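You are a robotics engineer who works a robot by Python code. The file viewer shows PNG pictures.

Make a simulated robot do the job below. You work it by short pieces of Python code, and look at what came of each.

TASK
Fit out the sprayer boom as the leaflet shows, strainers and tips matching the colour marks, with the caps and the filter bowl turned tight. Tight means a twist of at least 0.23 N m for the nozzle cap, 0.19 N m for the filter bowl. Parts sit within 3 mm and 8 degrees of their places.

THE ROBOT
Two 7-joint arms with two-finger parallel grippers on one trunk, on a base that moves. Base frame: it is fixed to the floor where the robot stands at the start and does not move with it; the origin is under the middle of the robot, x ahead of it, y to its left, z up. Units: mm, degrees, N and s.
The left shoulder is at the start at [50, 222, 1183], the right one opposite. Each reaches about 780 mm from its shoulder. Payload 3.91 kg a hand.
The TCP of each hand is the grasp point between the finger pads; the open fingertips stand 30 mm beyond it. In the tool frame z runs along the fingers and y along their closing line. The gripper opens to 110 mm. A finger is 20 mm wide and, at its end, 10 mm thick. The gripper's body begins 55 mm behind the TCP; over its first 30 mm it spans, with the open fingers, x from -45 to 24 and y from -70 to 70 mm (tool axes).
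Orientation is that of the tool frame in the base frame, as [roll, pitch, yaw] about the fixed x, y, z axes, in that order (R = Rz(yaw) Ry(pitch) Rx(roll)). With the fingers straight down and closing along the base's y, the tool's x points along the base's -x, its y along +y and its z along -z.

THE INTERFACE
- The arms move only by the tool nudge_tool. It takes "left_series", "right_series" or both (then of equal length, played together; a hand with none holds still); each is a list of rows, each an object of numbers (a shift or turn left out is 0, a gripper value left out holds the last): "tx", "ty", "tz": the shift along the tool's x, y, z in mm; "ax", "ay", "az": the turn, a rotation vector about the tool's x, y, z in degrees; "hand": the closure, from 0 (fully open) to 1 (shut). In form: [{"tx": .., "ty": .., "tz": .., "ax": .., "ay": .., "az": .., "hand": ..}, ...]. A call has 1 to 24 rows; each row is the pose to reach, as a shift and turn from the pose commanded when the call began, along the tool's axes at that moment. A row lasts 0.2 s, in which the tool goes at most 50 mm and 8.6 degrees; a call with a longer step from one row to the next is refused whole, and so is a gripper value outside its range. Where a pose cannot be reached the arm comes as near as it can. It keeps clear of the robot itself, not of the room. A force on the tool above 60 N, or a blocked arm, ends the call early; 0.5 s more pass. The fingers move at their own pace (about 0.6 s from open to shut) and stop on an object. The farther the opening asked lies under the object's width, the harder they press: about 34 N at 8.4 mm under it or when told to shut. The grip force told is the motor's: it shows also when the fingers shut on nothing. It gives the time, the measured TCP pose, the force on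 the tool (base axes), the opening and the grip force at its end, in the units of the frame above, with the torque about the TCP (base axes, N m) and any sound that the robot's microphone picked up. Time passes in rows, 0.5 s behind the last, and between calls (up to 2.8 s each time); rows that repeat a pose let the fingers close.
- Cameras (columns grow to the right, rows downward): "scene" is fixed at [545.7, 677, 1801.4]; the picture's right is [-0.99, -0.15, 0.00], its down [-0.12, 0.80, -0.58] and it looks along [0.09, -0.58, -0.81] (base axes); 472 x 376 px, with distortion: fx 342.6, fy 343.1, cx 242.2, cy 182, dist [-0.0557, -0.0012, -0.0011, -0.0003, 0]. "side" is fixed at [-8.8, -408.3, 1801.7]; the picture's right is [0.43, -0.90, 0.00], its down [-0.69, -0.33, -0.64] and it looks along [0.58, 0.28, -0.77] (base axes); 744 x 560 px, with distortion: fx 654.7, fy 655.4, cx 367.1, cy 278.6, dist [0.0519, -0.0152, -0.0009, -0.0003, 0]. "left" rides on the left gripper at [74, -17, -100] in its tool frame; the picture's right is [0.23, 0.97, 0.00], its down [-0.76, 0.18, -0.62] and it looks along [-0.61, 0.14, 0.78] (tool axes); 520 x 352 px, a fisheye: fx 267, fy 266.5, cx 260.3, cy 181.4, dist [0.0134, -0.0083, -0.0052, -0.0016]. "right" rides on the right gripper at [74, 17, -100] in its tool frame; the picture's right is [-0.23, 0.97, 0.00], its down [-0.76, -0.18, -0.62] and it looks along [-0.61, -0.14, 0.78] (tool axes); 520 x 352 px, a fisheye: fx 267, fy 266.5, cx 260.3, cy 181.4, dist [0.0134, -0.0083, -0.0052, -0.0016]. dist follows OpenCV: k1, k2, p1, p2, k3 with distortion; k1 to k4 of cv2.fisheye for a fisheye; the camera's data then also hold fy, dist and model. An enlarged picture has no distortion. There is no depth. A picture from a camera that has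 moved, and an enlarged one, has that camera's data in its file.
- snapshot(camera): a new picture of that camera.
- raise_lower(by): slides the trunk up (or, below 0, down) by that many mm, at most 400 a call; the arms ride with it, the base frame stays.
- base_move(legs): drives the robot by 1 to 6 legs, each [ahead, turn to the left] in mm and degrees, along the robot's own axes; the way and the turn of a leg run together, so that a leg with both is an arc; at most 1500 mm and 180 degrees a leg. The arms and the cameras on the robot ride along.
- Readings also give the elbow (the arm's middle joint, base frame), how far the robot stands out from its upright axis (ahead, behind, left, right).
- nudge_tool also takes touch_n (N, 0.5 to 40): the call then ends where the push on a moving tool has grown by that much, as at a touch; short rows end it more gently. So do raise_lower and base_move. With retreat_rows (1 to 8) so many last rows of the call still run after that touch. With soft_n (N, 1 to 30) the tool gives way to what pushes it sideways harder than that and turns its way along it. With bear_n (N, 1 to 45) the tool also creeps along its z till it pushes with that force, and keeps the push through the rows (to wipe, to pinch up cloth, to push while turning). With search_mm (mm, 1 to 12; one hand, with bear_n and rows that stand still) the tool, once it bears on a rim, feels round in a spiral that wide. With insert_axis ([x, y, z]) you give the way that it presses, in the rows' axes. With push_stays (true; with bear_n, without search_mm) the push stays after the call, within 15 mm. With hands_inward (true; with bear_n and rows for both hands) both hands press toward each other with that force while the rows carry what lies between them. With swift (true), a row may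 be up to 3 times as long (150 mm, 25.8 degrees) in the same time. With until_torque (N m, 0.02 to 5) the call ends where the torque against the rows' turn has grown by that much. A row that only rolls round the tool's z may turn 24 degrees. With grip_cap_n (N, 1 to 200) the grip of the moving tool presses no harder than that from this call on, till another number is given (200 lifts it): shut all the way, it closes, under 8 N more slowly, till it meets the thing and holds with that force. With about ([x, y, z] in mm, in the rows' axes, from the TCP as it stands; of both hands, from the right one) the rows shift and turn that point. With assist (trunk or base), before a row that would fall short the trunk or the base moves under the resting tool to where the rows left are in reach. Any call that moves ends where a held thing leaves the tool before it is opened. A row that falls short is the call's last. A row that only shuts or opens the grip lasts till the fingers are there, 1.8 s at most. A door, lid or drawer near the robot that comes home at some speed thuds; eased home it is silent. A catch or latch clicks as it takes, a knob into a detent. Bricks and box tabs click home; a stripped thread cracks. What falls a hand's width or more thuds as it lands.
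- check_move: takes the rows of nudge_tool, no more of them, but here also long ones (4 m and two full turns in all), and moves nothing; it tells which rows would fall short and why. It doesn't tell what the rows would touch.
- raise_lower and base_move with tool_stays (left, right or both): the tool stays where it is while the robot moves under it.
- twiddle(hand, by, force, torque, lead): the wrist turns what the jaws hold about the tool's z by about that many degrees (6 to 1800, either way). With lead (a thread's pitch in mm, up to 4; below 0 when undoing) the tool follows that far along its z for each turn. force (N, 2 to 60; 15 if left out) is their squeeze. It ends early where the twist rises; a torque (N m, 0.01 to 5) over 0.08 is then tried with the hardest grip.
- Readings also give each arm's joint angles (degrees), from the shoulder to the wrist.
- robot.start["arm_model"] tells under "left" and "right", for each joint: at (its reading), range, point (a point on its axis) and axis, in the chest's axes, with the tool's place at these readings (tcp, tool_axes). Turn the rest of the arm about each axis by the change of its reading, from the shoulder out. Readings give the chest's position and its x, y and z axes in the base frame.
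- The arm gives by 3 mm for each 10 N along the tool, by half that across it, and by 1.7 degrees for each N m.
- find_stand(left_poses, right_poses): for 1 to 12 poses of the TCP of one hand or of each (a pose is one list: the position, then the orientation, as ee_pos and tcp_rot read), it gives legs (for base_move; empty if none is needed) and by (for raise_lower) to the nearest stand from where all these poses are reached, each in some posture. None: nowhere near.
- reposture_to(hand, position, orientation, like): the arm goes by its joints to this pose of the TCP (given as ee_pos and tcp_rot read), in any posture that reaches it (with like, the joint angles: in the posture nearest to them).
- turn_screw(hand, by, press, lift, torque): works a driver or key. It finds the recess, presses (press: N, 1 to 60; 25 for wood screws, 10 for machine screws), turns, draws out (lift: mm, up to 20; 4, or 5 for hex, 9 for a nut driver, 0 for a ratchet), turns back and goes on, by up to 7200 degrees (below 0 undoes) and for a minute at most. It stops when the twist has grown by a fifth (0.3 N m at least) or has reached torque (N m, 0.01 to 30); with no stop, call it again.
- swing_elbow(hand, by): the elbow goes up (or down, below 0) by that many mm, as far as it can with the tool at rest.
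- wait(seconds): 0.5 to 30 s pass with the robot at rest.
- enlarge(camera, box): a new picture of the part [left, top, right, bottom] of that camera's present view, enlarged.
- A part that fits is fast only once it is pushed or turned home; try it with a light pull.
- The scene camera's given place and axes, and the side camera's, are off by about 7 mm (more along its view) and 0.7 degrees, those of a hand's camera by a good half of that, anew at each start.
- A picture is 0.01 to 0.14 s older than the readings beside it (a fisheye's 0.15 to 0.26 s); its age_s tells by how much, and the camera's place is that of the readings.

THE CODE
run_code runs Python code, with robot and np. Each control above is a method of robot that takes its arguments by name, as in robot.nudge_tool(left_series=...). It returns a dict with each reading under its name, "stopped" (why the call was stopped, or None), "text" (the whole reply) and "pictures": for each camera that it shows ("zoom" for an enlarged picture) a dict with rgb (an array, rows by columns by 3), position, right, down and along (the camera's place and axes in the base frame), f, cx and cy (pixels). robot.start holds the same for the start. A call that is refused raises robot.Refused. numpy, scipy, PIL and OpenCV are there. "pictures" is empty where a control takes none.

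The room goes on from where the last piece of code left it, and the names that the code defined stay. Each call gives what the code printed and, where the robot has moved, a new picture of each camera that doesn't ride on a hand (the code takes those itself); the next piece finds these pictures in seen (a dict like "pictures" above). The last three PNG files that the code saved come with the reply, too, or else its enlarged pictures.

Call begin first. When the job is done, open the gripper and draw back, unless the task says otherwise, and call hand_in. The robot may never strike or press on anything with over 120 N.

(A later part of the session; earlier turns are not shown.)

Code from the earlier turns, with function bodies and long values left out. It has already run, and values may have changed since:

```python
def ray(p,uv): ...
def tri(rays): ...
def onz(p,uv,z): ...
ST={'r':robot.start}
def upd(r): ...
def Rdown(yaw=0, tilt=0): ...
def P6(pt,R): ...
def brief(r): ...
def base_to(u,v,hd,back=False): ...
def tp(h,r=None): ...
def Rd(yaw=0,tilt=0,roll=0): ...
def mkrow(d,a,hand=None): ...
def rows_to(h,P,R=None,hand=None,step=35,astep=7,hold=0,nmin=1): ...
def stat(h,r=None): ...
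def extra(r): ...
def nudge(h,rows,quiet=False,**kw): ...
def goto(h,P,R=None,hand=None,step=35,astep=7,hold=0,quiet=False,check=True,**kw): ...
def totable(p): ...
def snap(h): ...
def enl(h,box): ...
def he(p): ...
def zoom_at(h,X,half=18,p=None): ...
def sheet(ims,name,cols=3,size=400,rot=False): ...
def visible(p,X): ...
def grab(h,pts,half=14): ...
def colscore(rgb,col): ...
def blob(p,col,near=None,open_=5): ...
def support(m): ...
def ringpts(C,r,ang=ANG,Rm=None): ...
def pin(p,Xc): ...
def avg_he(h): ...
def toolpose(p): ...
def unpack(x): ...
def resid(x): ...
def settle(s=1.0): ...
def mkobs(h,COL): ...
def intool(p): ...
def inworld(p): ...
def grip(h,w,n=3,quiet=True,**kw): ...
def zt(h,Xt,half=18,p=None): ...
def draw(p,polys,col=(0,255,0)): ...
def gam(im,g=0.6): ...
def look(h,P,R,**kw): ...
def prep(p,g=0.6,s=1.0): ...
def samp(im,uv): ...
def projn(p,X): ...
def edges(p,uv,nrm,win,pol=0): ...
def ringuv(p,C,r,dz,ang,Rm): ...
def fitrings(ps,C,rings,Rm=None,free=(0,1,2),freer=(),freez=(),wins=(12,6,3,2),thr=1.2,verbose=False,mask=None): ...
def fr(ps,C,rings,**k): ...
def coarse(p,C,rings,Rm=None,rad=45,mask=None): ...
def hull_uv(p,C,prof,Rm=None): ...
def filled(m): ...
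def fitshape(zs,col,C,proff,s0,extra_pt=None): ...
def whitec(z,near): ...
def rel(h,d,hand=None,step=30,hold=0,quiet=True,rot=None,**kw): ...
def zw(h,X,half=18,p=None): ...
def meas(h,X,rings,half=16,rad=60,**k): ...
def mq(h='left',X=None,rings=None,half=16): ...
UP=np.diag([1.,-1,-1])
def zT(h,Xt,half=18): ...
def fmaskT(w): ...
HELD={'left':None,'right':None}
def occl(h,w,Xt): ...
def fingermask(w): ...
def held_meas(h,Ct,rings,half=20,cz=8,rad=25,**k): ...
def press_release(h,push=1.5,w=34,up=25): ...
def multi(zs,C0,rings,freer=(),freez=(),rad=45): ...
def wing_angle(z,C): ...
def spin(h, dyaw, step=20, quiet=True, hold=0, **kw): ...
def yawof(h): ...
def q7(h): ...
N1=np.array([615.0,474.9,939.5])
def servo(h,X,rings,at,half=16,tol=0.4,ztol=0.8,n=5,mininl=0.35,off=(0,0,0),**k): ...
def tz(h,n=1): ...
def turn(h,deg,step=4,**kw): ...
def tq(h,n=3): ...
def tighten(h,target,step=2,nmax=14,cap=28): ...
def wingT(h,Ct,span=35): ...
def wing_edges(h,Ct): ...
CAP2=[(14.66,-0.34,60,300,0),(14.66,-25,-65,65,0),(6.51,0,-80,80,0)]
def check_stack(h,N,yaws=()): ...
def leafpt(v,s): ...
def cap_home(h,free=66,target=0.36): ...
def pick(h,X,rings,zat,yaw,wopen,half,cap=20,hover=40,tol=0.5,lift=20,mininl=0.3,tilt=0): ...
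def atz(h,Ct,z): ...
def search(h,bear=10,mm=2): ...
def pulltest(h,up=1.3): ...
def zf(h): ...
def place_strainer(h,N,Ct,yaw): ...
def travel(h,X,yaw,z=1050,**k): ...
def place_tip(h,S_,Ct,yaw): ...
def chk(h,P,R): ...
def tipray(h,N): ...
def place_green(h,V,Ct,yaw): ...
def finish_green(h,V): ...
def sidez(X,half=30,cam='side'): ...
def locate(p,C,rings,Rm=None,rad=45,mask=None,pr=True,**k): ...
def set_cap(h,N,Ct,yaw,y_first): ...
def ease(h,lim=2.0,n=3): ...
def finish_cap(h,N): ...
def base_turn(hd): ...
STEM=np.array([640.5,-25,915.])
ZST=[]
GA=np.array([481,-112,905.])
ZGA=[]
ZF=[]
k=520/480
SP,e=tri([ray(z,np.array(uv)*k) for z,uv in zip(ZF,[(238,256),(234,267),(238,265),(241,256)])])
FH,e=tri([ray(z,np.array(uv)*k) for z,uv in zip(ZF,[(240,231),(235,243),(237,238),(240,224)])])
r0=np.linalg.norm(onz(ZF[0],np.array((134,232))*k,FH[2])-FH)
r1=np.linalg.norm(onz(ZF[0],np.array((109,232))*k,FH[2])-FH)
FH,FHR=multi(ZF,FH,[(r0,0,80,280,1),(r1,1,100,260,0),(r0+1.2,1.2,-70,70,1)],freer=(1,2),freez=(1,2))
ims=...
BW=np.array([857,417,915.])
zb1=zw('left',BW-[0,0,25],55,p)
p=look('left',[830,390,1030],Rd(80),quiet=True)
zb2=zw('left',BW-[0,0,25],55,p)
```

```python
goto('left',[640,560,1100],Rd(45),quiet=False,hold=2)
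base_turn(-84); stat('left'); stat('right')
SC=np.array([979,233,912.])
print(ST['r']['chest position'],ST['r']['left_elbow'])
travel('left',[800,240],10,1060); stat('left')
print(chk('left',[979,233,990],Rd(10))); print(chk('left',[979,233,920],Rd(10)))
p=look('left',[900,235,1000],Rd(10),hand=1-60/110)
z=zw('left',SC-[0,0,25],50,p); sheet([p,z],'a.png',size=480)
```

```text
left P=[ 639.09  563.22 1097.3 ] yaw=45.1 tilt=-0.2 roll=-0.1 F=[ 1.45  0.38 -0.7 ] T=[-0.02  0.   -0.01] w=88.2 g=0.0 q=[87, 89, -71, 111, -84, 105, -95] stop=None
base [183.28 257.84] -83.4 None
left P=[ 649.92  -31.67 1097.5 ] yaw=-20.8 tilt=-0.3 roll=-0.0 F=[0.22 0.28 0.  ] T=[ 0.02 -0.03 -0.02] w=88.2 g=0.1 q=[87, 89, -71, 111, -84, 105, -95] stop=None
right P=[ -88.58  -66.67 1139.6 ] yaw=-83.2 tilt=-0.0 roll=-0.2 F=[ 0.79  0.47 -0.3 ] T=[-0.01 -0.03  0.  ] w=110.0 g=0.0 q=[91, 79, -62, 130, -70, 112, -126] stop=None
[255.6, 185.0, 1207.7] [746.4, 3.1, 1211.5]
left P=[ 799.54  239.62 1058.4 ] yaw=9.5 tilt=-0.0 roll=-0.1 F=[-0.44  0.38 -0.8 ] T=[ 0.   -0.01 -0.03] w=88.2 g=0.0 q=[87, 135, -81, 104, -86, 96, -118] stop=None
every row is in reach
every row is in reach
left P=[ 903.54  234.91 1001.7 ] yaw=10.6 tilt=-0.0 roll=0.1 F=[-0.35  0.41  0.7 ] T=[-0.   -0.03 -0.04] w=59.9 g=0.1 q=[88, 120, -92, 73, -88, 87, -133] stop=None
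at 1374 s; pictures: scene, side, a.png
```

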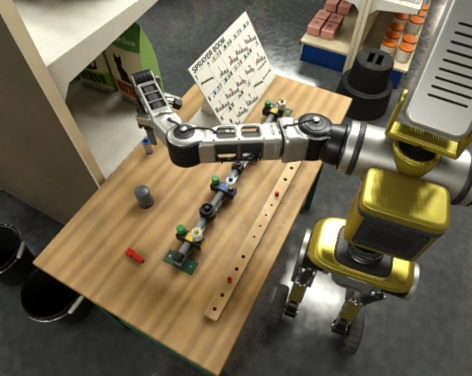

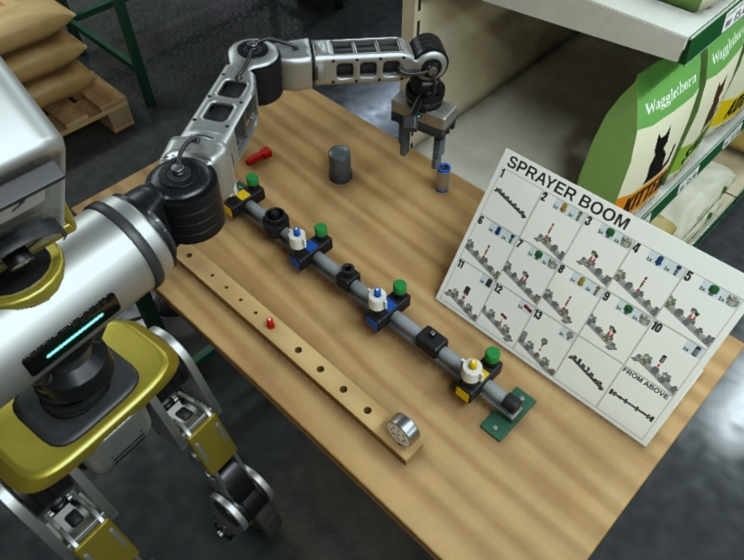

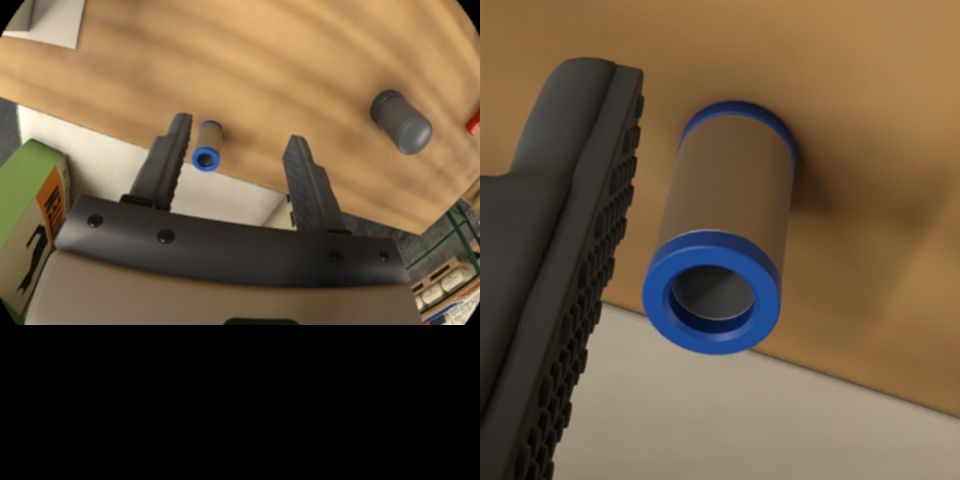

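```python
k=520/480; zs0=z
SC=onz(z,np.array([712-480,299])*k,912); print(SC)
p=look('left',[965,SC[1],985],Rd(10)); zs1=zw('left',SC-[0,0,20],36,p)
p=look('left',[965,SC[1],985],Rd(85)); zs2=zw('left',SC-[0,0,20],36,p)
sheet([zs1,zs2],'a.png',size=520)
```

```text
[975.02 230.7  912.  ]
left P=[963.97 230.99 982.9 ] yaw=9.7 tilt=-0.0 roll=-0.0 F=[ 0.16 -0.16  0.4 ] T=[-0.   -0.02  0.01] w=59.9 g=0.1 q=[89, 105, -98, 46, -84, 84, -147] stop=None
left P=[964.32 230.57 986.6 ] yaw=85.4 tilt=0.1 roll=0.2 F=[ 0.32 -1.27 -0.5 ] T=[-0.    0.01 -0.01] w=59.9 g=0.1 q=[87, 106, -96, 46, -83, 84, -71] stop=None
at 1380 s; pictures: scene, side, a.png
```

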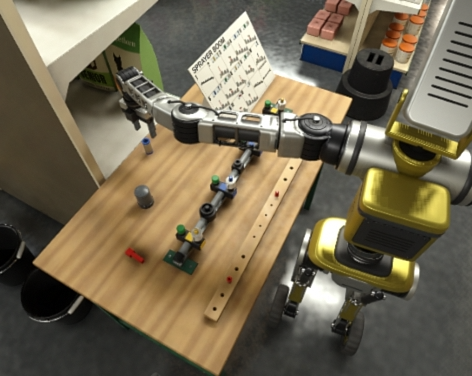

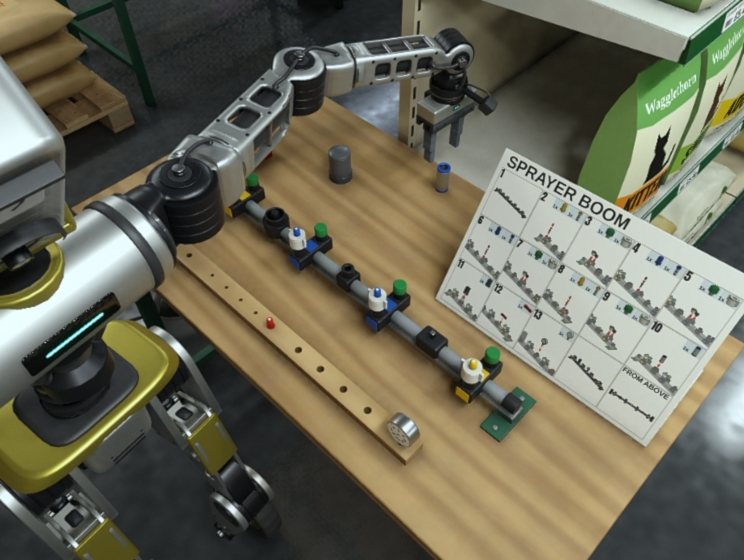

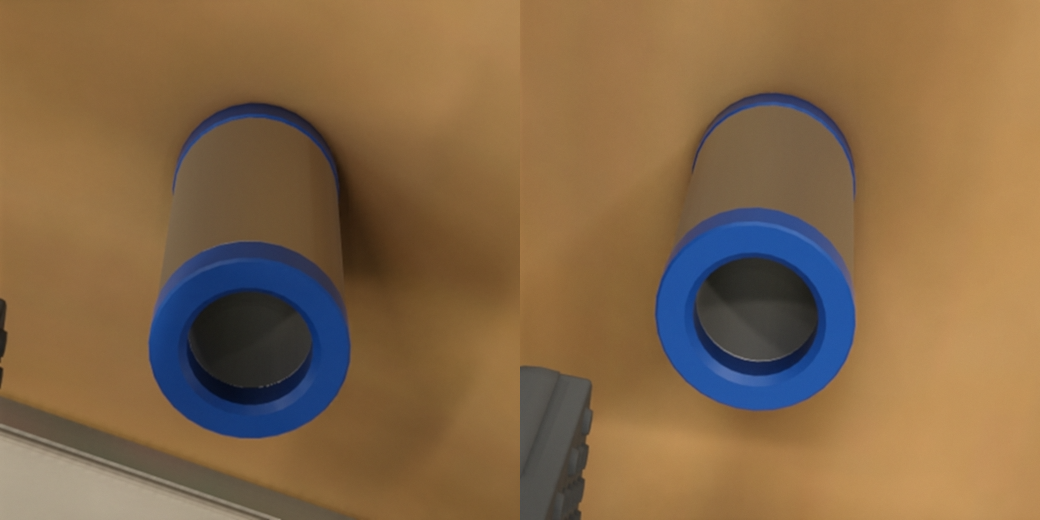

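```python
SC,e=tri([ray(zs0,np.array([232,302])*k),ray(zs1,(250,347)),ray(zs2,(236,317))]); print(SC,e)
ro=np.linalg.norm(onz(zs1,(150,347),SC[2])-SC); ri=np.linalg.norm(onz(zs1,(187,347),SC[2])-SC); print(ro,ri)
SC,SCR=multi([zs0,zs1,zs2],SC,[(ro,0,85,275,0),(ro,-4.5,-70,70,0),(ri,-0.7,-180,180,1)],freer=(2,),freez=(1,2),rad=25)
ims=[]
for z in [zs0,zs1,zs2]:
    C,r_,i,im=locate(z,SC,SCR+[(SCR[0][0],851-SC[2],-70,70,0)],freez=(3,),rad=25); ims+=im
sheet(ims,'a.png',size=400)
```

```text
[978.8  230.92 907.6 ] [0.68 0.15 0.55]
14.040515569239918 8.898660364666227
[978.9  230.93 908.09] [0.39 0.35 0.37] scale [99.3 99.5 99.3] [(13.96, 0.0, 85, 275, 0), (13.96, -5.11, -70, 70, 0), (8.87, -0.73, -180, 180, 1)]
[979.25 231.42 907.5 ] [(13.96, 0.0), (13.96, -5.11), (8.87, -0.73), (13.96, -59.42)] {'inl': 0.69, 'med': 0.15}
[979.18 230.8  908.23] [(13.96, 0.0), (13.96, -5.11), (8.87, -0.73), (13.96, -58.77)] {'inl': 0.61, 'med': 0.12}
[978.71 230.71 907.76] [(13.96, 0.0), (13.96, -5.11), (8.87, -0.73), (13.96, -58.6)] {'inl': 0.57, 'med': 0.16}
at 1380 s; pictures: a.png
```

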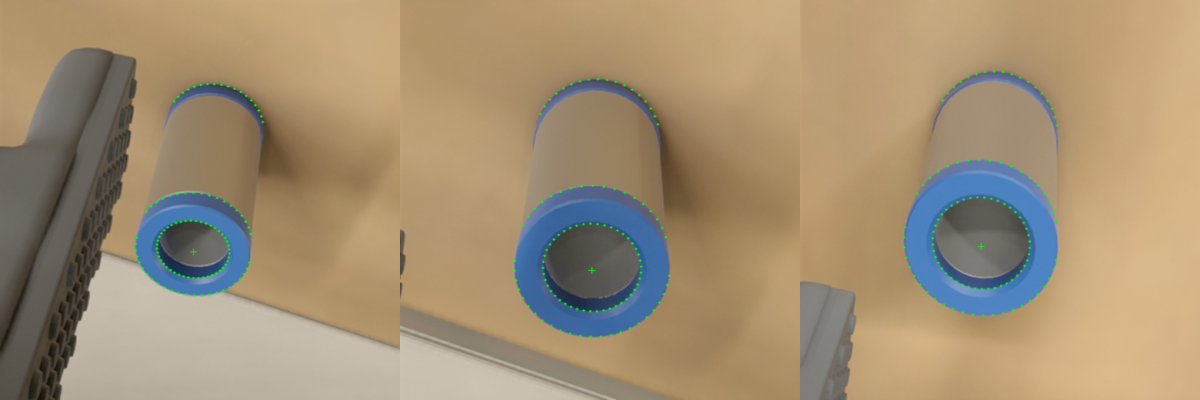

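```python
goto('left',[960,231,985],Rd(20),quiet=True,hold=2)
r=upd(robot.raise_lower(by=-70,tool_stays='left')); settle(); stat('left'); print(ST['r']['left_elbow'],ST['r']['chest position'])
SCR2=SCR+[(13.96,-58.7,-70,70,0)]
Ct0,Ct,ims=pick('left',SC,SCR2,3,20,52,36,cap=22,tol=0.5,lift=15)
print(ST['r']['left_elbow'])
sheet(ims,'a.png',size=450)
```

```text
left P=[959.92 230.8  984.2 ] yaw=19.8 tilt=-0.1 roll=-0.1 F=[-0.85  0.35  0.2 ] T=[0.   0.03 0.01] w=59.9 g=0.0 q=[82, 107, -77, 48, -92, 96, -136] stop=None
[763.7, 96.4, 1146.1] [255.5, 185.0, 1133.8]
  meas [977.74 230.04 908.22] tool [ 1.19 -0.4  44.91] {'inl': 0.6, 'med': 0.12}
  meas [978.75 231.18 907.72] tool [ 0.25 -0.76 39.6 ] {'inl': 0.68, 'med': 0.14}
  meas [977.65 230.84 907.32] tool [ 0.44  0.25 39.39] {'inl': 0.61, 'med': 0.11}
  left over [-0.51  0.07  0.61]
  meas [977.91 231.   908.  ] tool [-0.77  0.66  2.03] {'inl': 0.61, 'med': 0.17}
  meas [978.24 230.44 907.97] tool [-0.83 -0.36  2.97] {'inl': 0.62, 'med': 0.16}
  meas [978.24 231.51 907.54] tool [ 0.06 -0.44  3.13] {'inl': 0.63, 'med': 0.17}
  left over [ 0.1  -0.33 -0.13]
left P=[977.09 230.5  911.5 ] yaw=19.7 tilt=-0.1 roll=-0.2 F=[-0.25  0.44 -0.9 ] T=[-0.01  0.01 -0.03] w=26.8 g=20.0 q=[83, 101, -98, 36, -77, 83, -142] stop=None
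left P=[978.08 231.67 926.8 ] yaw=19.7 tilt=-0.1 roll=-0.2 F=[-0.09  0.28  0.8 ] T=[-0.02 -0.01  0.  ] w=26.8 g=20.0 q=[82, 101, -92, 37, -81, 85, -142] stop=None
  held [0.03 0.22 3.12] {'inl': 0.43, 'med': 0.15}
  before grip [ 0.06 -0.44  3.13]
[759.2, 69.5, 1145.0]
at 1402 s; pictures: scene, side, a.png
```

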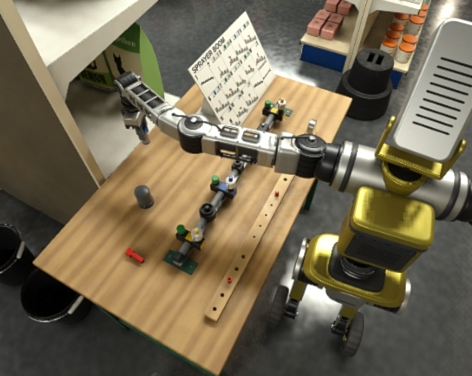

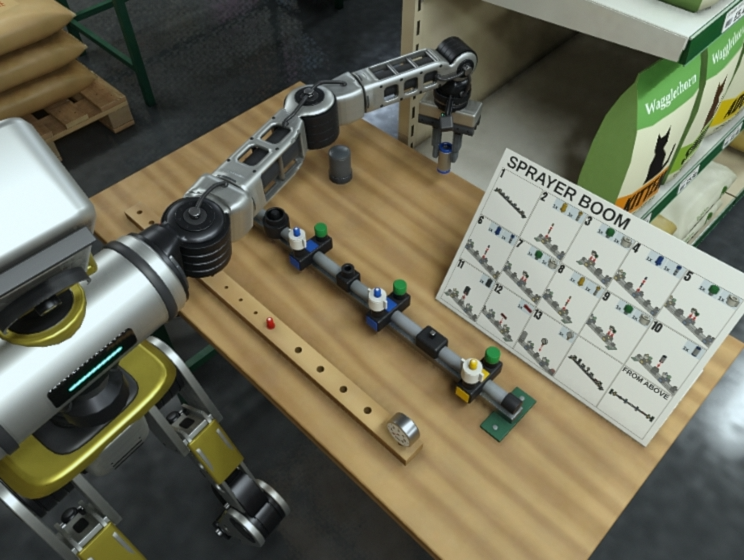

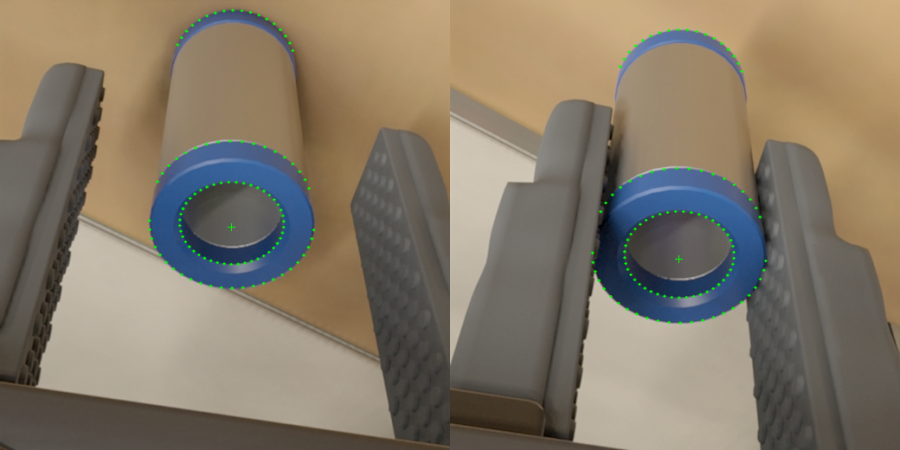

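```python
HELD['left']=(Ct[0],Ct[1],[(14,Ct[2],Ct[2]+59)])
goto('left',[850,235,1015],Rd(15),quiet=True,hold=2)
r=upd(robot.raise_lower(by=60)); settle()
goto('left',[700,200,1085],Rd(-10),quiet=True,hold=2)
goto('left',[620,60,1085],Rd(-40),quiet=False,hold=2)
base_turn(-18); stat('left')
FH=np.array([642.7,375.1,914.3])
travel('left',FH,0,1075)
goto('left',FH+[0,0,125],Rd(0),quiet=True,hold=1); settle()
Ct1,imh=held_meas('left',Ct,SCR2,half=36)
FHR2=[(16.02,0,80,280,1),(19.79,0.66,100,260,0),(16.65,0.46,-70,70,1),(25.8,-12.8,-100,100,0)]
C,im,d=servo('left',FH,FHR2,[Ct[0],Ct[1],120],half=34,n=3,tol=0.6,free=(0,1),mininl=0.2,rad=40)
sheet([imh,im],'a.png',size=450)
```

```text
left P=[ 620.25   59.1  1085.3 ] yaw=-40.0 tilt=0.2 roll=-0.4 F=[ 0.1   0.35 -0.3 ] T=[-0.03  0.   -0.03] w=26.8 g=20.3 q=[78, 108, -61, 130, -76, 100, -112] stop=None
base [184.86 254.99] -16.700000000000003 None
left P=[ 535.82  583.15 1085.  ] yaw=27.4 tilt=0.1 roll=-0.2 F=[0.7  0.13 0.4 ] T=[-0.01 -0.01  0.02] w=26.8 g=19.7 q=[78, 108, -61, 130, -76, 100, -112] stop=None
  held [ 0.77 -0.06  3.66] {'inl': 0.4, 'med': 0.28}
  meas [642.7  375.13 914.3 ] tool [ -0.73   0.65 125.31] {'inl': 0.33, 'med': 0.38}
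  meas [642.59 374.63 914.3 ] tool [  0.54   0.27 120.97] {'inl': 0.23, 'med': 0.32}
  meas [642.82 374.57 914.3 ] tool [  0.44  -0.78 119.23] {'inl': 0.3, 'med': 0.45}
  left over [-0.51 -0.93  0.77]
at 1420 s; pictures: scene, side, a.png
```

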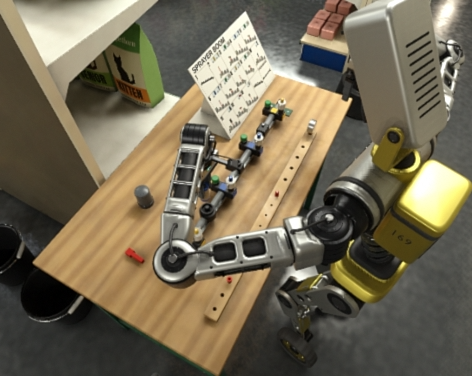

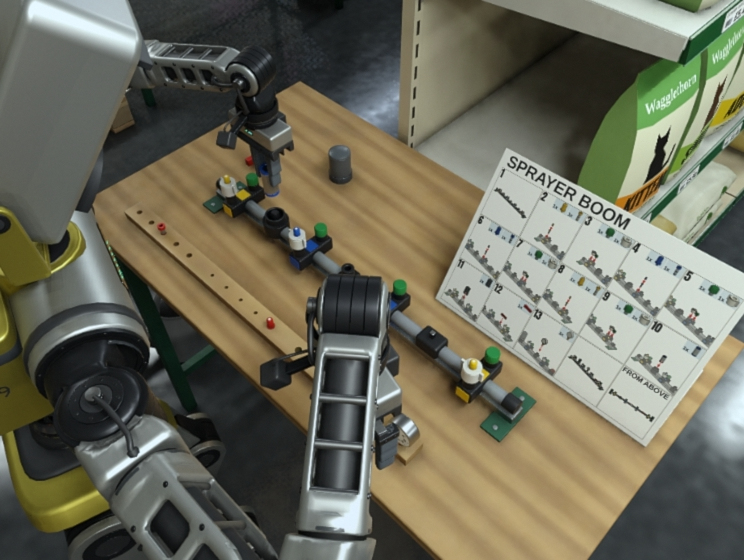

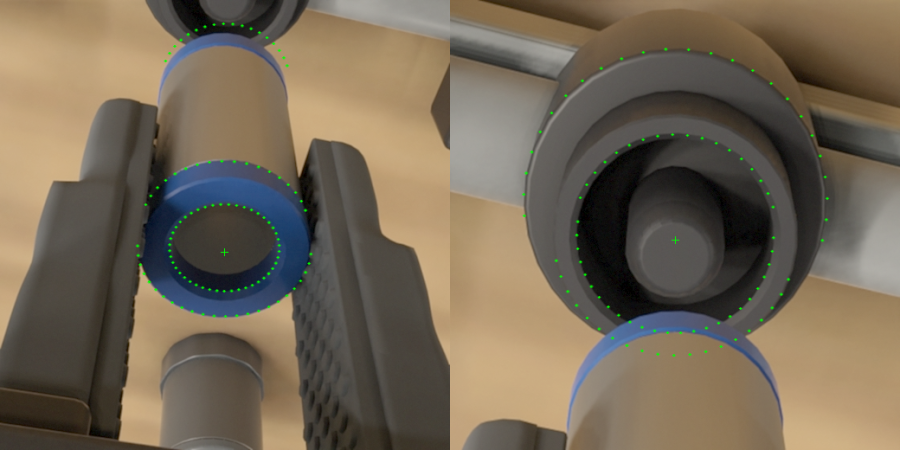

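```python
def screen_axis(h,Ct):
    z=zT(h,np.array(Ct)+[0,0,22],38); m=fmaskT(ST['r'][h+'_gripper_width'])
    Ca,r,i,im=locate(z,Ct,SCR,Rm=UP,mask=m,rad=25,pr=False)
    Cb,r,i2,im2=locate(z,[Ca[0],Ca[1],Ca[2]+58.7],[(13.96,0,-80,80,0),(13.96,4.6,-60,60,0)],Rm=UP,mask=m,rad=20,pr=False,free=(0,1))
    print('top',Ca,i,'bottom',Cb,i2,'tilt',np.degrees((Cb-Ca)[:2]/58.7)); return Ca,Cb,im2[0]
Ca,Cb,im=screen_axis('left',Ct)
sheet([im],'a.png',size=500)
```

```text
top [ 0.94 -0.03  3.38] {'inl': 0.45, 'med': 0.34} bottom [-1.95  0.04 62.08] {'inl': 0.4, 'med': 0.27} tilt [-2.83  0.07]
at 1420 s; pictures: a.png
```

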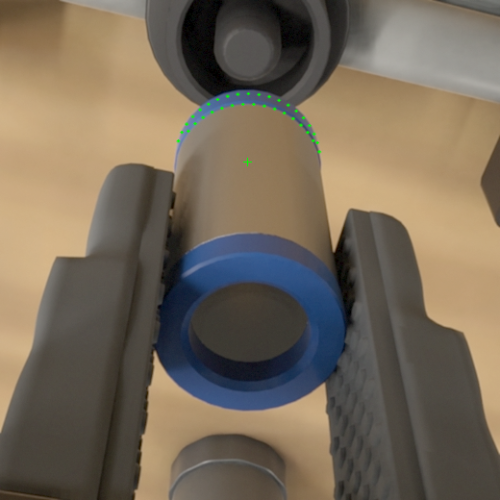

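```python
goto('left',FH+[0,0,110],Rd(0,-2.8),quiet=False,hold=1); settle()
Ca,Cb,im0=screen_axis('left',Ca); x30=Ca[0]+(Cb[0]-Ca[0])*(30-Ca[2])/58.7
HELD['left']=(x30,0,[(15.5,Ca[2],Ca[2]+59)])
C,im,d=servo('left',FH,FHR2,[x30,0,100],half=34,n=3,tol=0.6,free=(0,1),mininl=0.15,rad=25)
rel('left',d*[0.5,0.5,1]+[0,0,-24],step=4,hold=1,touch_n=3); settle()
C,im2,d=servo('left',C,FHR2,[x30,0,76],half=34,n=3,tol=0.6,free=(0,1),mininl=0.12,rad=15)
r=rel('left',d*[0.5,0.5,1]+[0,0,-28],step=1.2,touch_n=3,quiet=False); settle()
print('bottom z',zf('left')-Ca[2]-58.7)
sheet([im,im2,gam(zT('left',[0,0,40],45)['rgb'])],'a.png',size=420)
```

```text
left P=[ 640.18  374.94 1024.1 ] yaw=-0.2 tilt=-2.7 roll=-0.1 F=[-0.22  0.35 -0.6 ] T=[0.01 0.   0.01] w=26.8 g=20.2 q=[80, 57, -73, 111, -89, 101, -110] stop=None
top [ 0.77 -0.1   3.64] {'inl': 0.45, 'med': 0.22} bottom [-1.38 -0.11 62.34] {'inl': 0.51, 'med': 0.14} tilt [-2.1  -0.01]
  meas [641.99 374.02 914.3 ] tool [ -6.93  -0.14 108.73] {'inl': 0.27, 'med': 0.45}
  meas [643.02 374.87 914.3 ] tool [-3.48 -0.54 99.  ] {'inl': 0.23, 'med': 0.48}
  meas [642.63 375.48 914.3 ] tool [ -3.25   0.42 100.67] {'inl': 0.24, 'med': 0.43}
  left over [-0.28  0.22 -0.73]
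  meas [642.48 373.95 914.3 ] tool [-2.64 -0.37 78.23] {'inl': 0.27, 'med': 0.26}
  meas [642.44 375.13 914.3 ] tool [-2.14  0.01 76.61] {'inl': 0.28, 'med': 0.38}
  left over [-0.25 -0.13 -0.65]
left P=[642.36 373.45 965.5 ] yaw=-0.2 tilt=-2.7 roll=-0.1 F=[ 0.03  0.22 -0.2 ] T=[-0.03  0.01  0.  ] w=26.8 g=20.1 q=[74, 57, -76, 110, -96, 94, -112] stop=stopped in row 24 (left hand): the force on the tool changed by as much as was asked; the commanded pose now lies on the row's line, as far along as the tool got
  extra: {'stopped in row 24 (left hand)': "the force on the tool changed by as much as was asked; the commanded pose now lies on the row's line, as far along as the tool got"}
bottom z 903.3039720119718
at 1436 s; pictures: scene, side, a.png
```

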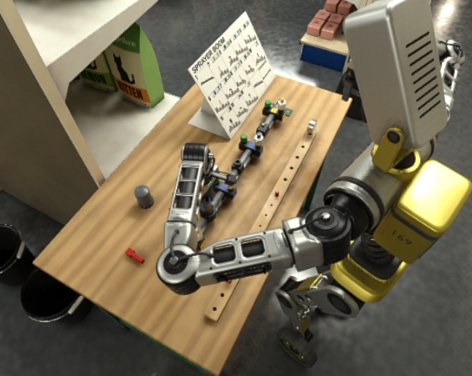

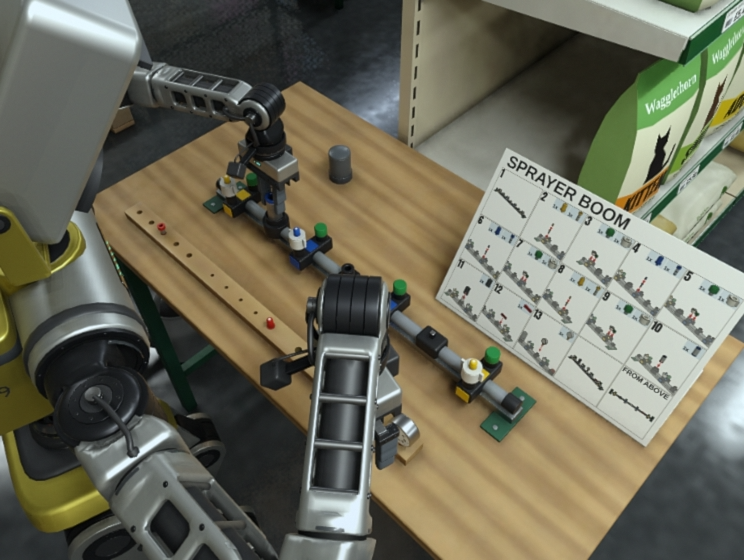

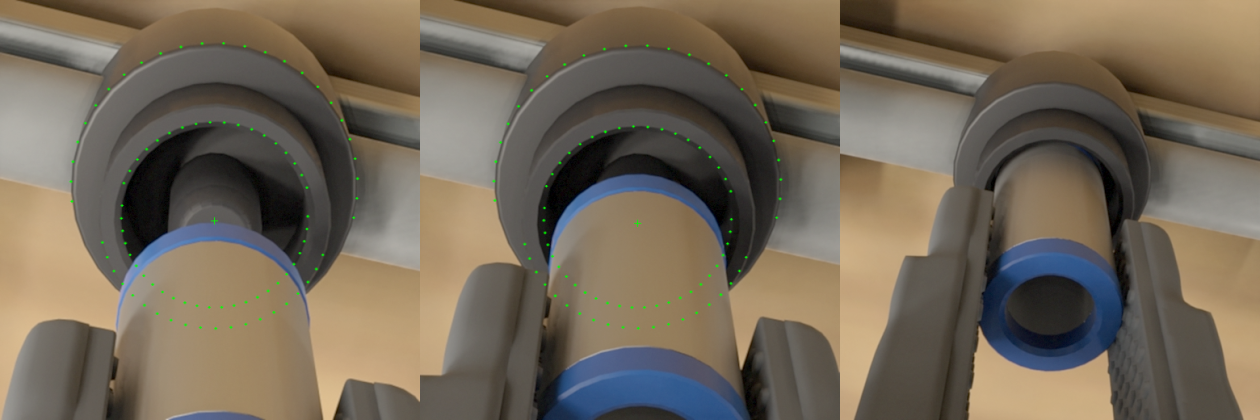

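```python
r=nudge('left',[dict(tz=0)]*10,bear_n=8); print(r.get('heard')); print('bottom z',zf('left')-Ca[2]-58.7)
rel('left',[0,0,2],step=1,hold=1,quiet=False)
grip('left',52,n=4); HELD['left']=None
rel('left',[0,0,50],step=8,hold=1); 
ims=[];Cs=[]
for yaw in (0,90):
    goto('left',[642.7,375,1020],Rd(yaw),quiet=True,hold=1); settle()
    C,P,R,i,im=meas('left',[642.7,375,962],SCR,half=34); ims.append(im); Cs.append(C)
sheet(ims,'a.png',size=420)
```

```text
left P=[642.87 371.93 965.6 ] yaw=-0.2 tilt=-2.5 roll=-0.2 F=[-0.76  0.7   8.3 ] T=[ 0.07 -0.05 -0.02] w=26.8 g=20.1 q=[73, 57, -76, 110, -96, 94, -112] stop=None
None
bottom z 903.1553227701519
left P=[642.96 371.97 965.6 ] yaw=-0.2 tilt=-2.7 roll=-0.2 F=[-0.88  0.76  4.3 ] T=[ 0.05  0.02 -0.01] w=26.8 g=19.8 q=[73, 57, -76, 110, -96, 94, -112] stop=None
  meas [642.31 373.68 959.86] tool [ 1.43 -1.21 59.99] {'inl': 0.53, 'med': 0.14}
  meas [642.03 374.73 959.36] tool [ 0.33 -0.54 59.03] {'inl': 0.47, 'med': 0.48}
at 1447 s; pictures: scene, side, a.png
```

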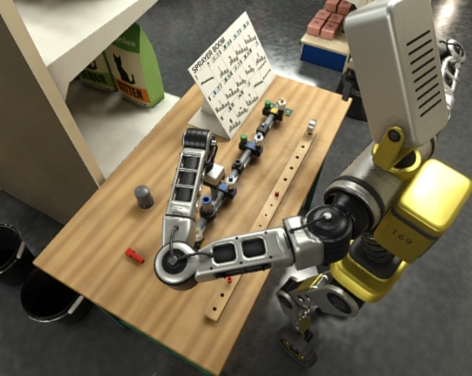

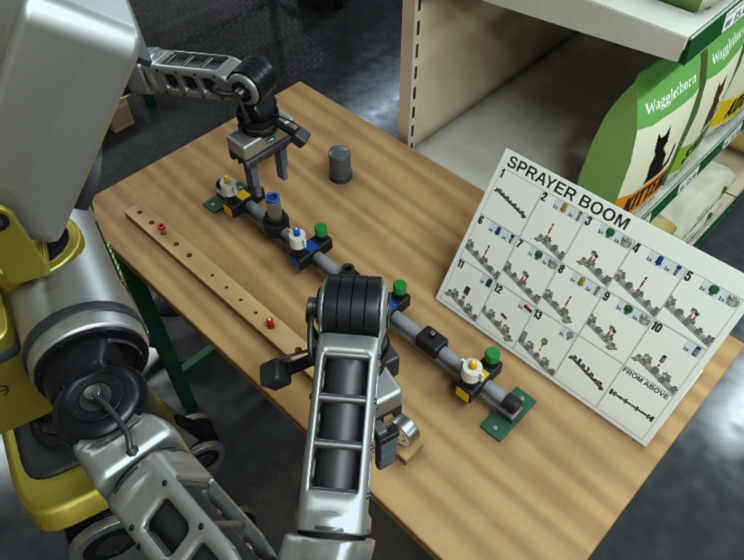

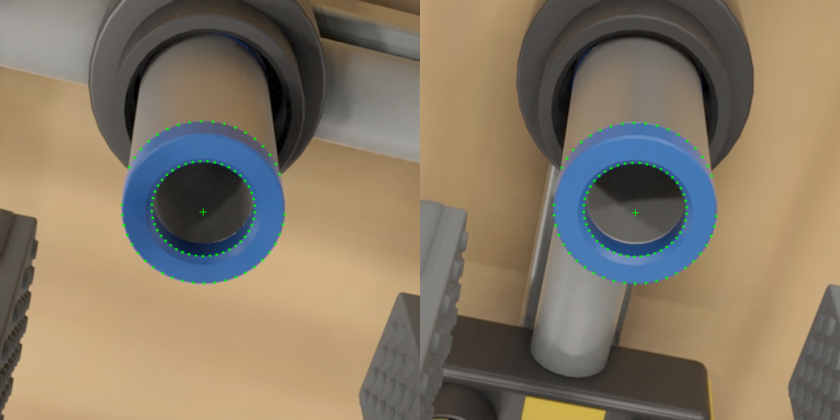

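```python
BW,e=tri([ray(zb1,(248,344)),ray(zb2,(259,337))]); print(BW,e)
rt=np.linalg.norm(onz(zb1,(164,344),BW[2])-BW); rb=np.linalg.norm(onz(zb1,(137,320),BW[2]-7)-BW+[0,0,7]); print(rt,rb)
travel('left',BW,90,1050)
ZB=[zb1,zb2]
for P,yaw in [(BW+[0,0,65],90),(BW+[0,0,65],170),(BW+[-10,0,65],10)]:
    p=look('left',P,Rd(yaw),quiet=True,hand=0.1); ZB.append(zw('left',BW-[0,0,22],46,p))
sheet([gam(z['rgb'],0.8) for z in ZB[2:]],'a.png',size=440)
```

```text
[857.05 415.11 920.09] [0.32 0.32]
17.200359135418058 23.451384737526567
at 1462 s; pictures: scene, side, a.png
```

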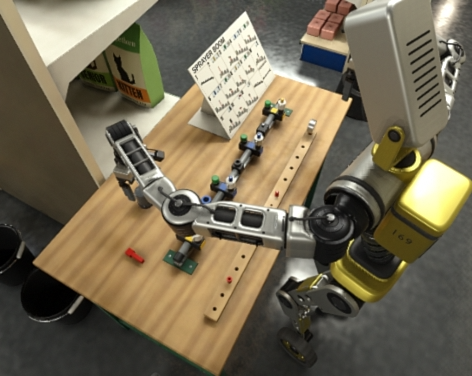

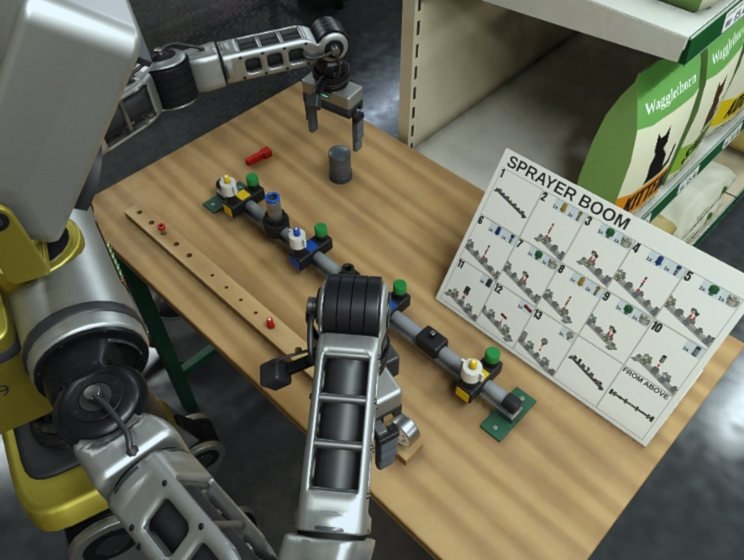

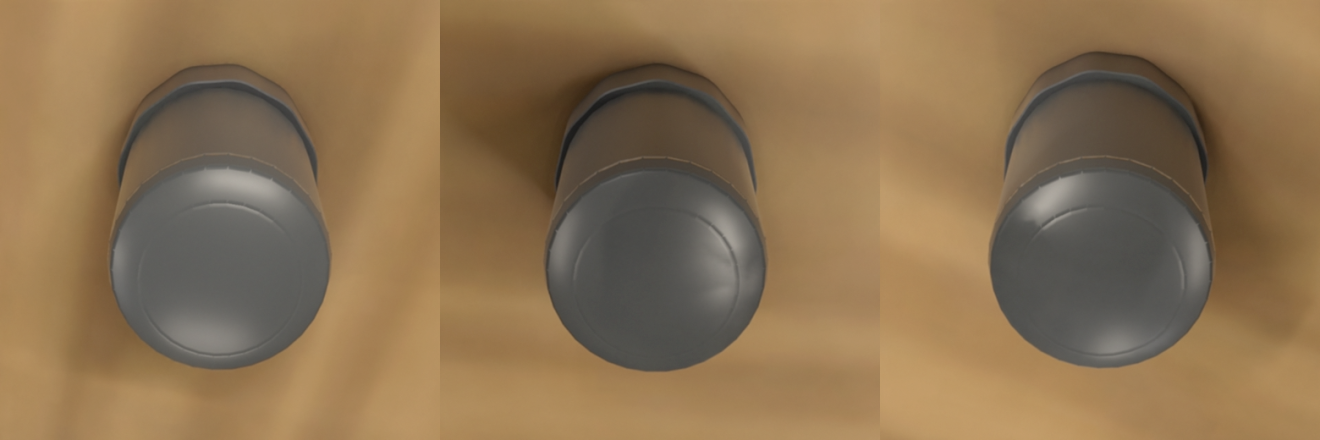

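```python
BR=[(23.4,-6,80,280,0),(25.3,-70,-65,65,0)]
ims=[];out=[]
for z in ZB:
    C,r_,i,im=locate(z,BW,BR,free=(0,1),freer=(0,),freez=(1,),rad=20); ims+=im; out.append((r_[0][0],r_[1][1]))
BR=[(float(np.mean([o[0] for o in out])),-6,80,280,0),(25.3,float(np.median([o[1] for o in out])),-65,65,0)]
BW,BR=multi(ZB,BW,BR,rad=20)
for z in ZB: locate(z,BW,BR,rad=20)
sheet(ims,'a.png',size=260,cols=5)
```

```text
[858.59 415.12 920.09] [(23.33, -6.0), (25.3, -75.75)] {'inl': 0.6, 'med': 0.09}
[857.35 417.14 920.09] [(23.45, -6.0), (25.3, -76.39)] {'inl': 0.65, 'med': 0.13}
[856.78 416.34 920.09] [(23.37, -6.0), (25.3, -77.62)] {'inl': 0.66, 'med': 0.18}
[855.06 416.01 920.09] [(23.37, -6.0), (25.3, -77.68)] {'inl': 0.73, 'med': 0.14}
[858.14 415.77 920.09] [(23.34, -6.0), (25.3, -76.97)] {'inl': 0.71, 'med': 0.12}
[856.87 415.41 922.84] [0.48 0.39 0.44 0.73 0.23] scale [98.2 98.7 98.5 98.4 98.3] [(23.0, -5.9, 80, 280, 0), (24.9, -75.74, -65, 65, 0)]
[857.14 414.97 922.4 ] [(23.0, -5.9), (24.9, -75.74)] {'inl': 0.61, 'med': 0.1}
[857.   415.46 923.48] [(23.0, -5.9), (24.9, -75.74)] {'inl': 0.65, 'med': 0.17}
[857.12 414.97 922.86] [(23.0, -5.9), (24.9, -75.74)] {'inl': 0.64, 'med': 0.19}
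[856.6  416.07 922.98] [(23.0, -5.9), (24.9, -75.74)] {'inl': 0.66, 'med': 0.17}
[856.77 415.26 922.63] [(23.0, -5.9), (24.9, -75.74)] {'inl': 0.67, 'med': 0.15}
at 1462 s; pictures: a.png
```

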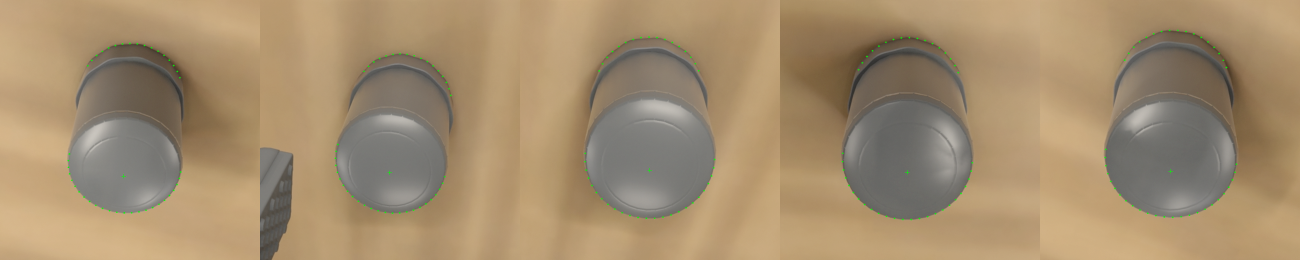

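```python
BW=np.array([856.9,415.4,922.8])
Ct0,Ct,ims=pick('left',BW,BR,-5,10,70,46,cap=200,tol=0.45,lift=15,hover=42)
Ct=atz('left',Ct,Ct0[2]); print(Ct)
HELD['left']=(Ct[0],Ct[1],[(23,Ct[2],Ct[2]+60),(26,Ct[2]+58,Ct[2]+73)])
sheet(ims,'a.png',size=420)
```

```text
meas [857.32 415.64 922.25] tool [-1.66 -1.82 46.48] {'inl': 0.7, 'med': 0.15}
  meas [856.95 415.45 923.58] tool [ 1.85 -0.16 42.31] {'inl': 0.7, 'med': 0.15}
  meas [856.54 415.73 922.63] tool [-0.14  0.36 42.41] {'inl': 0.64, 'med': 0.15}
  left over [ 0.08  0.44 -0.41]
  meas [856.61 414.87 922.33] tool [-0.38  0.24 -4.96] {'inl': 0.57, 'med': 0.2}
  left over [ 0.34  0.1  -0.04]
left P=[856.95 415.85 917.4 ] yaw=9.9 tilt=0.1 roll=0.3 F=[ 0.32 -0.   -1.2 ] T=[-0.05  0.   -0.01] w=47.2 g=33.9 q=[78, 30, -79, 36, -100, 84, -148] stop=None
left P=[856.88 414.15 933.1 ] yaw=9.9 tilt=0.1 roll=0.3 F=[-0.63  0.   -0.5 ] T=[0.   0.   0.01] w=47.2 g=33.8 q=[79, 30, -79, 37, -100, 86, -147] stop=None
  held [-0.32  0.05 -4.94] {'inl': 0.64, 'med': 0.17}
  before grip [-0.38  0.24 -4.96]
[-0.3   0.05 -4.96]
at 1475 s; pictures: scene, side, a.png
```

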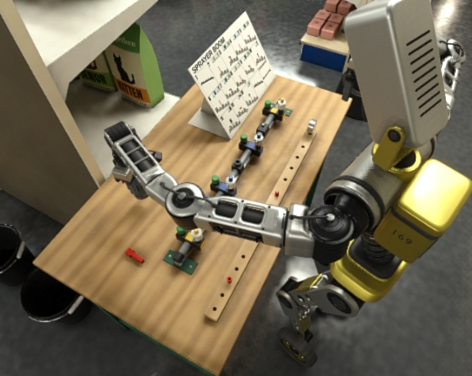

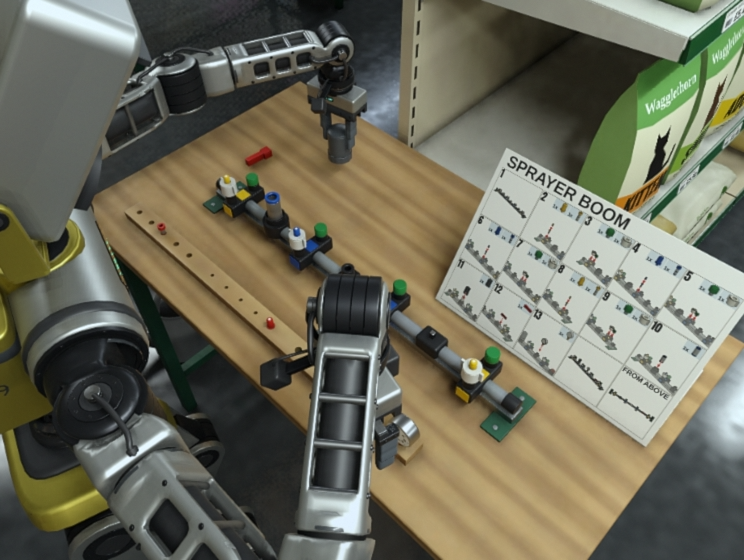

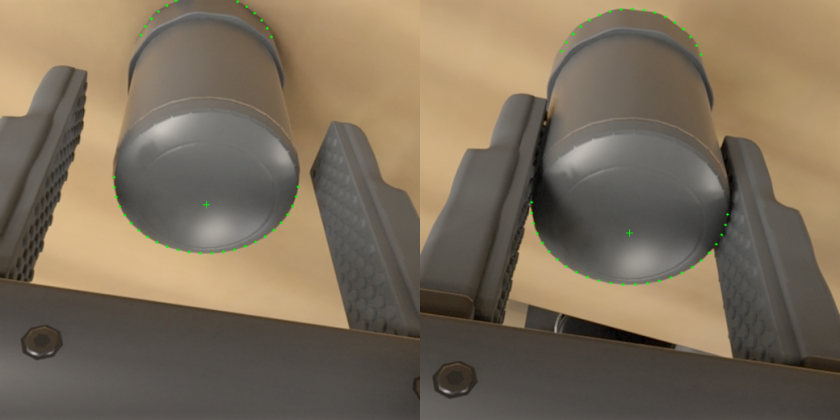

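```python
goto('left',[850,415,1085],Rd(10),quiet=True,hold=1)
goto('left',[642.7,375,1085],Rd(90),quiet=True,hold=2); settle(0.5)
spin('left',180,step=10,hold=2); settle(0.5)
goto('left',[642.7,375,1060],Rd(270),quiet=False,hold=2); settle()
Ct1,imh=held_meas('left',Ct,BR,half=46,cz=25)
C,P,R,i,im=meas('left',FH,[(19.79,0.66,-100,100,0),(25.8,-12.8,-100,100,0)],half=36,free=(0,1),rad=25)
C2,P,R,i,im2=meas('left',[642.3,374.5,960],SCR,half=30)
Cc,P,R,i,im3=meas('left',N1+[0,0,14.6],CAP2,half=30)
sheet([imh,im,im2,im3],'a.png',size=400,cols=2)
```

```text
left P=[ 643.53  375.   1061.1 ] yaw=-89.8 tilt=0.1 roll=0.0 F=[-0.57 -1.14  0.2 ] T=[ 0.   -0.01  0.01] w=47.2 g=33.7 q=[93, 58, -82, 111, -84, 99, 161] stop=None
  held [ 0.04 -0.2  -5.49] {'inl': 0.45, 'med': 0.2}
  meas [642.73 374.66 914.3 ] tool [ -1.01  -0.84 144.76] {'inl': 0.34, 'med': 0.5}
numpy/_core/fromnumeric.py:3860: RuntimeWarning: Mean of empty slice.
  return _methods._mean(a, axis=axis, dtype=dtype,
numpy/_core/_methods.py:144: RuntimeWarning: invalid value encountered in scalar divide
  ret = ret.dtype.type(ret / rcount)
  meas [634.27 375.65 945.14] tool [ -0.03  -9.29 113.91] {'inl': 0.0, 'med': nan}
  meas [615.25 474.85 953.79] tool [ 99.21 -28.08 105.17] {'inl': 0.28, 'med': 0.16}
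at 1487 s; pictures: scene, side, a.png
```

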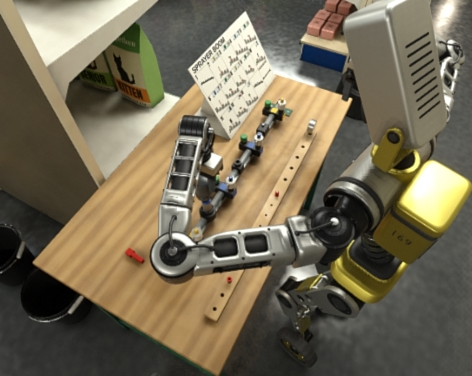

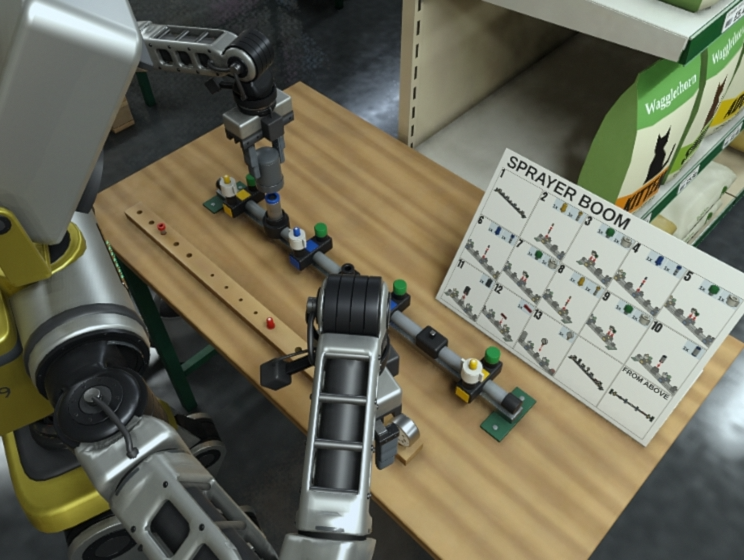

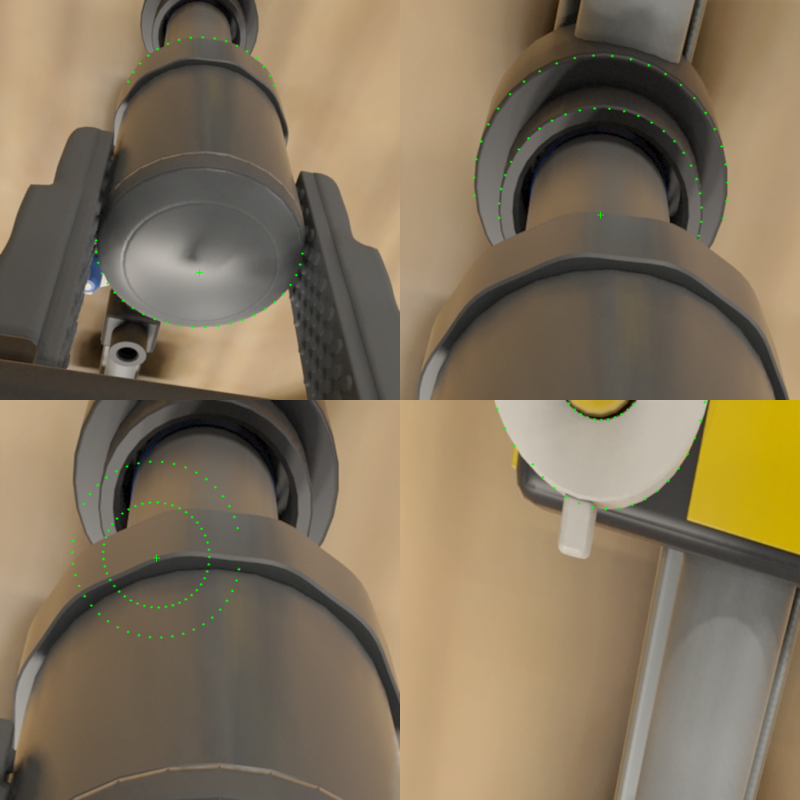

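```python
FHN=[(19.79,0.66,-100,100,0),(25.8,-12.8,-100,100,0)]
kw=dict(half=36,free=(0,1),mininl=0.12,rad=20,ztol=2)
C,im,d=servo('left',FH,FHN,[-0.2,0,140],tol=0.7,n=3,**kw)
r=rel('left',d*[0.5,0.5,1]+[0,0,-42],step=3,touch_n=3,quiet=False); settle(); assert not r['stopped']
C,im2,d=servo('left',C,FHN,[-0.2,0,98],tol=0.5,n=4,**kw)
r=rel('left',d*[0.5,0.5,1]+[0,0,-22],step=3,touch_n=3,quiet=False); assert not r['stopped']
r=rel('left',[0,0,-22],step=1,touch_n=4,quiet=False); settle()
print('bowl bottom z',zf('left')-68,tq('left',1))
sheet([im2,gam(zT('left',[0,0,55],45)['rgb']),gam(sidez(FH+[0,0,10],60)['rgb'])],'a.png',size=420)
```

```text
meas [642.66 374.66 914.3 ] tool [ -1.01  -0.91 144.76] {'inl': 0.36, 'med': 0.45}
  meas [642.36 374.25 914.3 ] tool [ -0.7   -0.04 141.2 ] {'inl': 0.38, 'med': 0.41}
  meas [642.14 374.02 914.3 ] tool [  0.75   0.4  139.66] {'inl': 0.41, 'med': 0.41}
  left over [0.37 0.71 0.34]
left P=[ 642.87  373.83 1011.4 ] yaw=-89.8 tilt=0.1 roll=0.0 F=[-0.06 -0.44 -0.3 ] T=[-0.   -0.03 -0.01] w=47.2 g=34.0 q=[88, 58, -85, 113, -90, 94, 161] stop=None
  meas [642.29 374.13 914.3 ] tool [ 0.91  0.05 97.13] {'inl': 0.4, 'med': 0.29}
  meas [642.72 373.93 914.3 ] tool [ 0.37  1.25 98.35] {'inl': 0.33, 'med': 0.34}
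  meas [642.87 374.96 914.3 ] tool [-0.02  0.42 97.94] {'inl': 0.33, 'med': 0.34}
  left over [0.38 0.1  0.06]
left P=[643.21 374.69 991.5 ] yaw=-89.9 tilt=-0.0 roll=-0.1 F=[ 0.06  0.13 -0.9 ] T=[-0.02 -0.02 -0.03] w=47.2 g=33.7 q=[85, 58, -86, 113, -92, 91, 161] stop=None
left P=[643.09 374.75 980.1 ] yaw=-89.9 tilt=-0.1 roll=-0.0 F=[-1.07  1.96 -0.2 ] T=[ 0.04 -0.01 -0.02] w=47.2 g=33.7 q=[84, 58, -86, 113, -94, 90, 161] stop=stopped in row 13 (left hand): the force on the tool changed by as much as was asked; the commanded pose now lies on the row's line, as far along as the tool got
  extra: {'stopped in row 13 (left hand)': "the force on the tool changed by as much as was asked; the commanded pose now lies on the row's line, as far along as the tool got"}
bowl bottom z 911.6657204054005 (-0.04, array([-1.71,  2.69,  0.33]))
at 1504 s; pictures: scene, side, a.png
```

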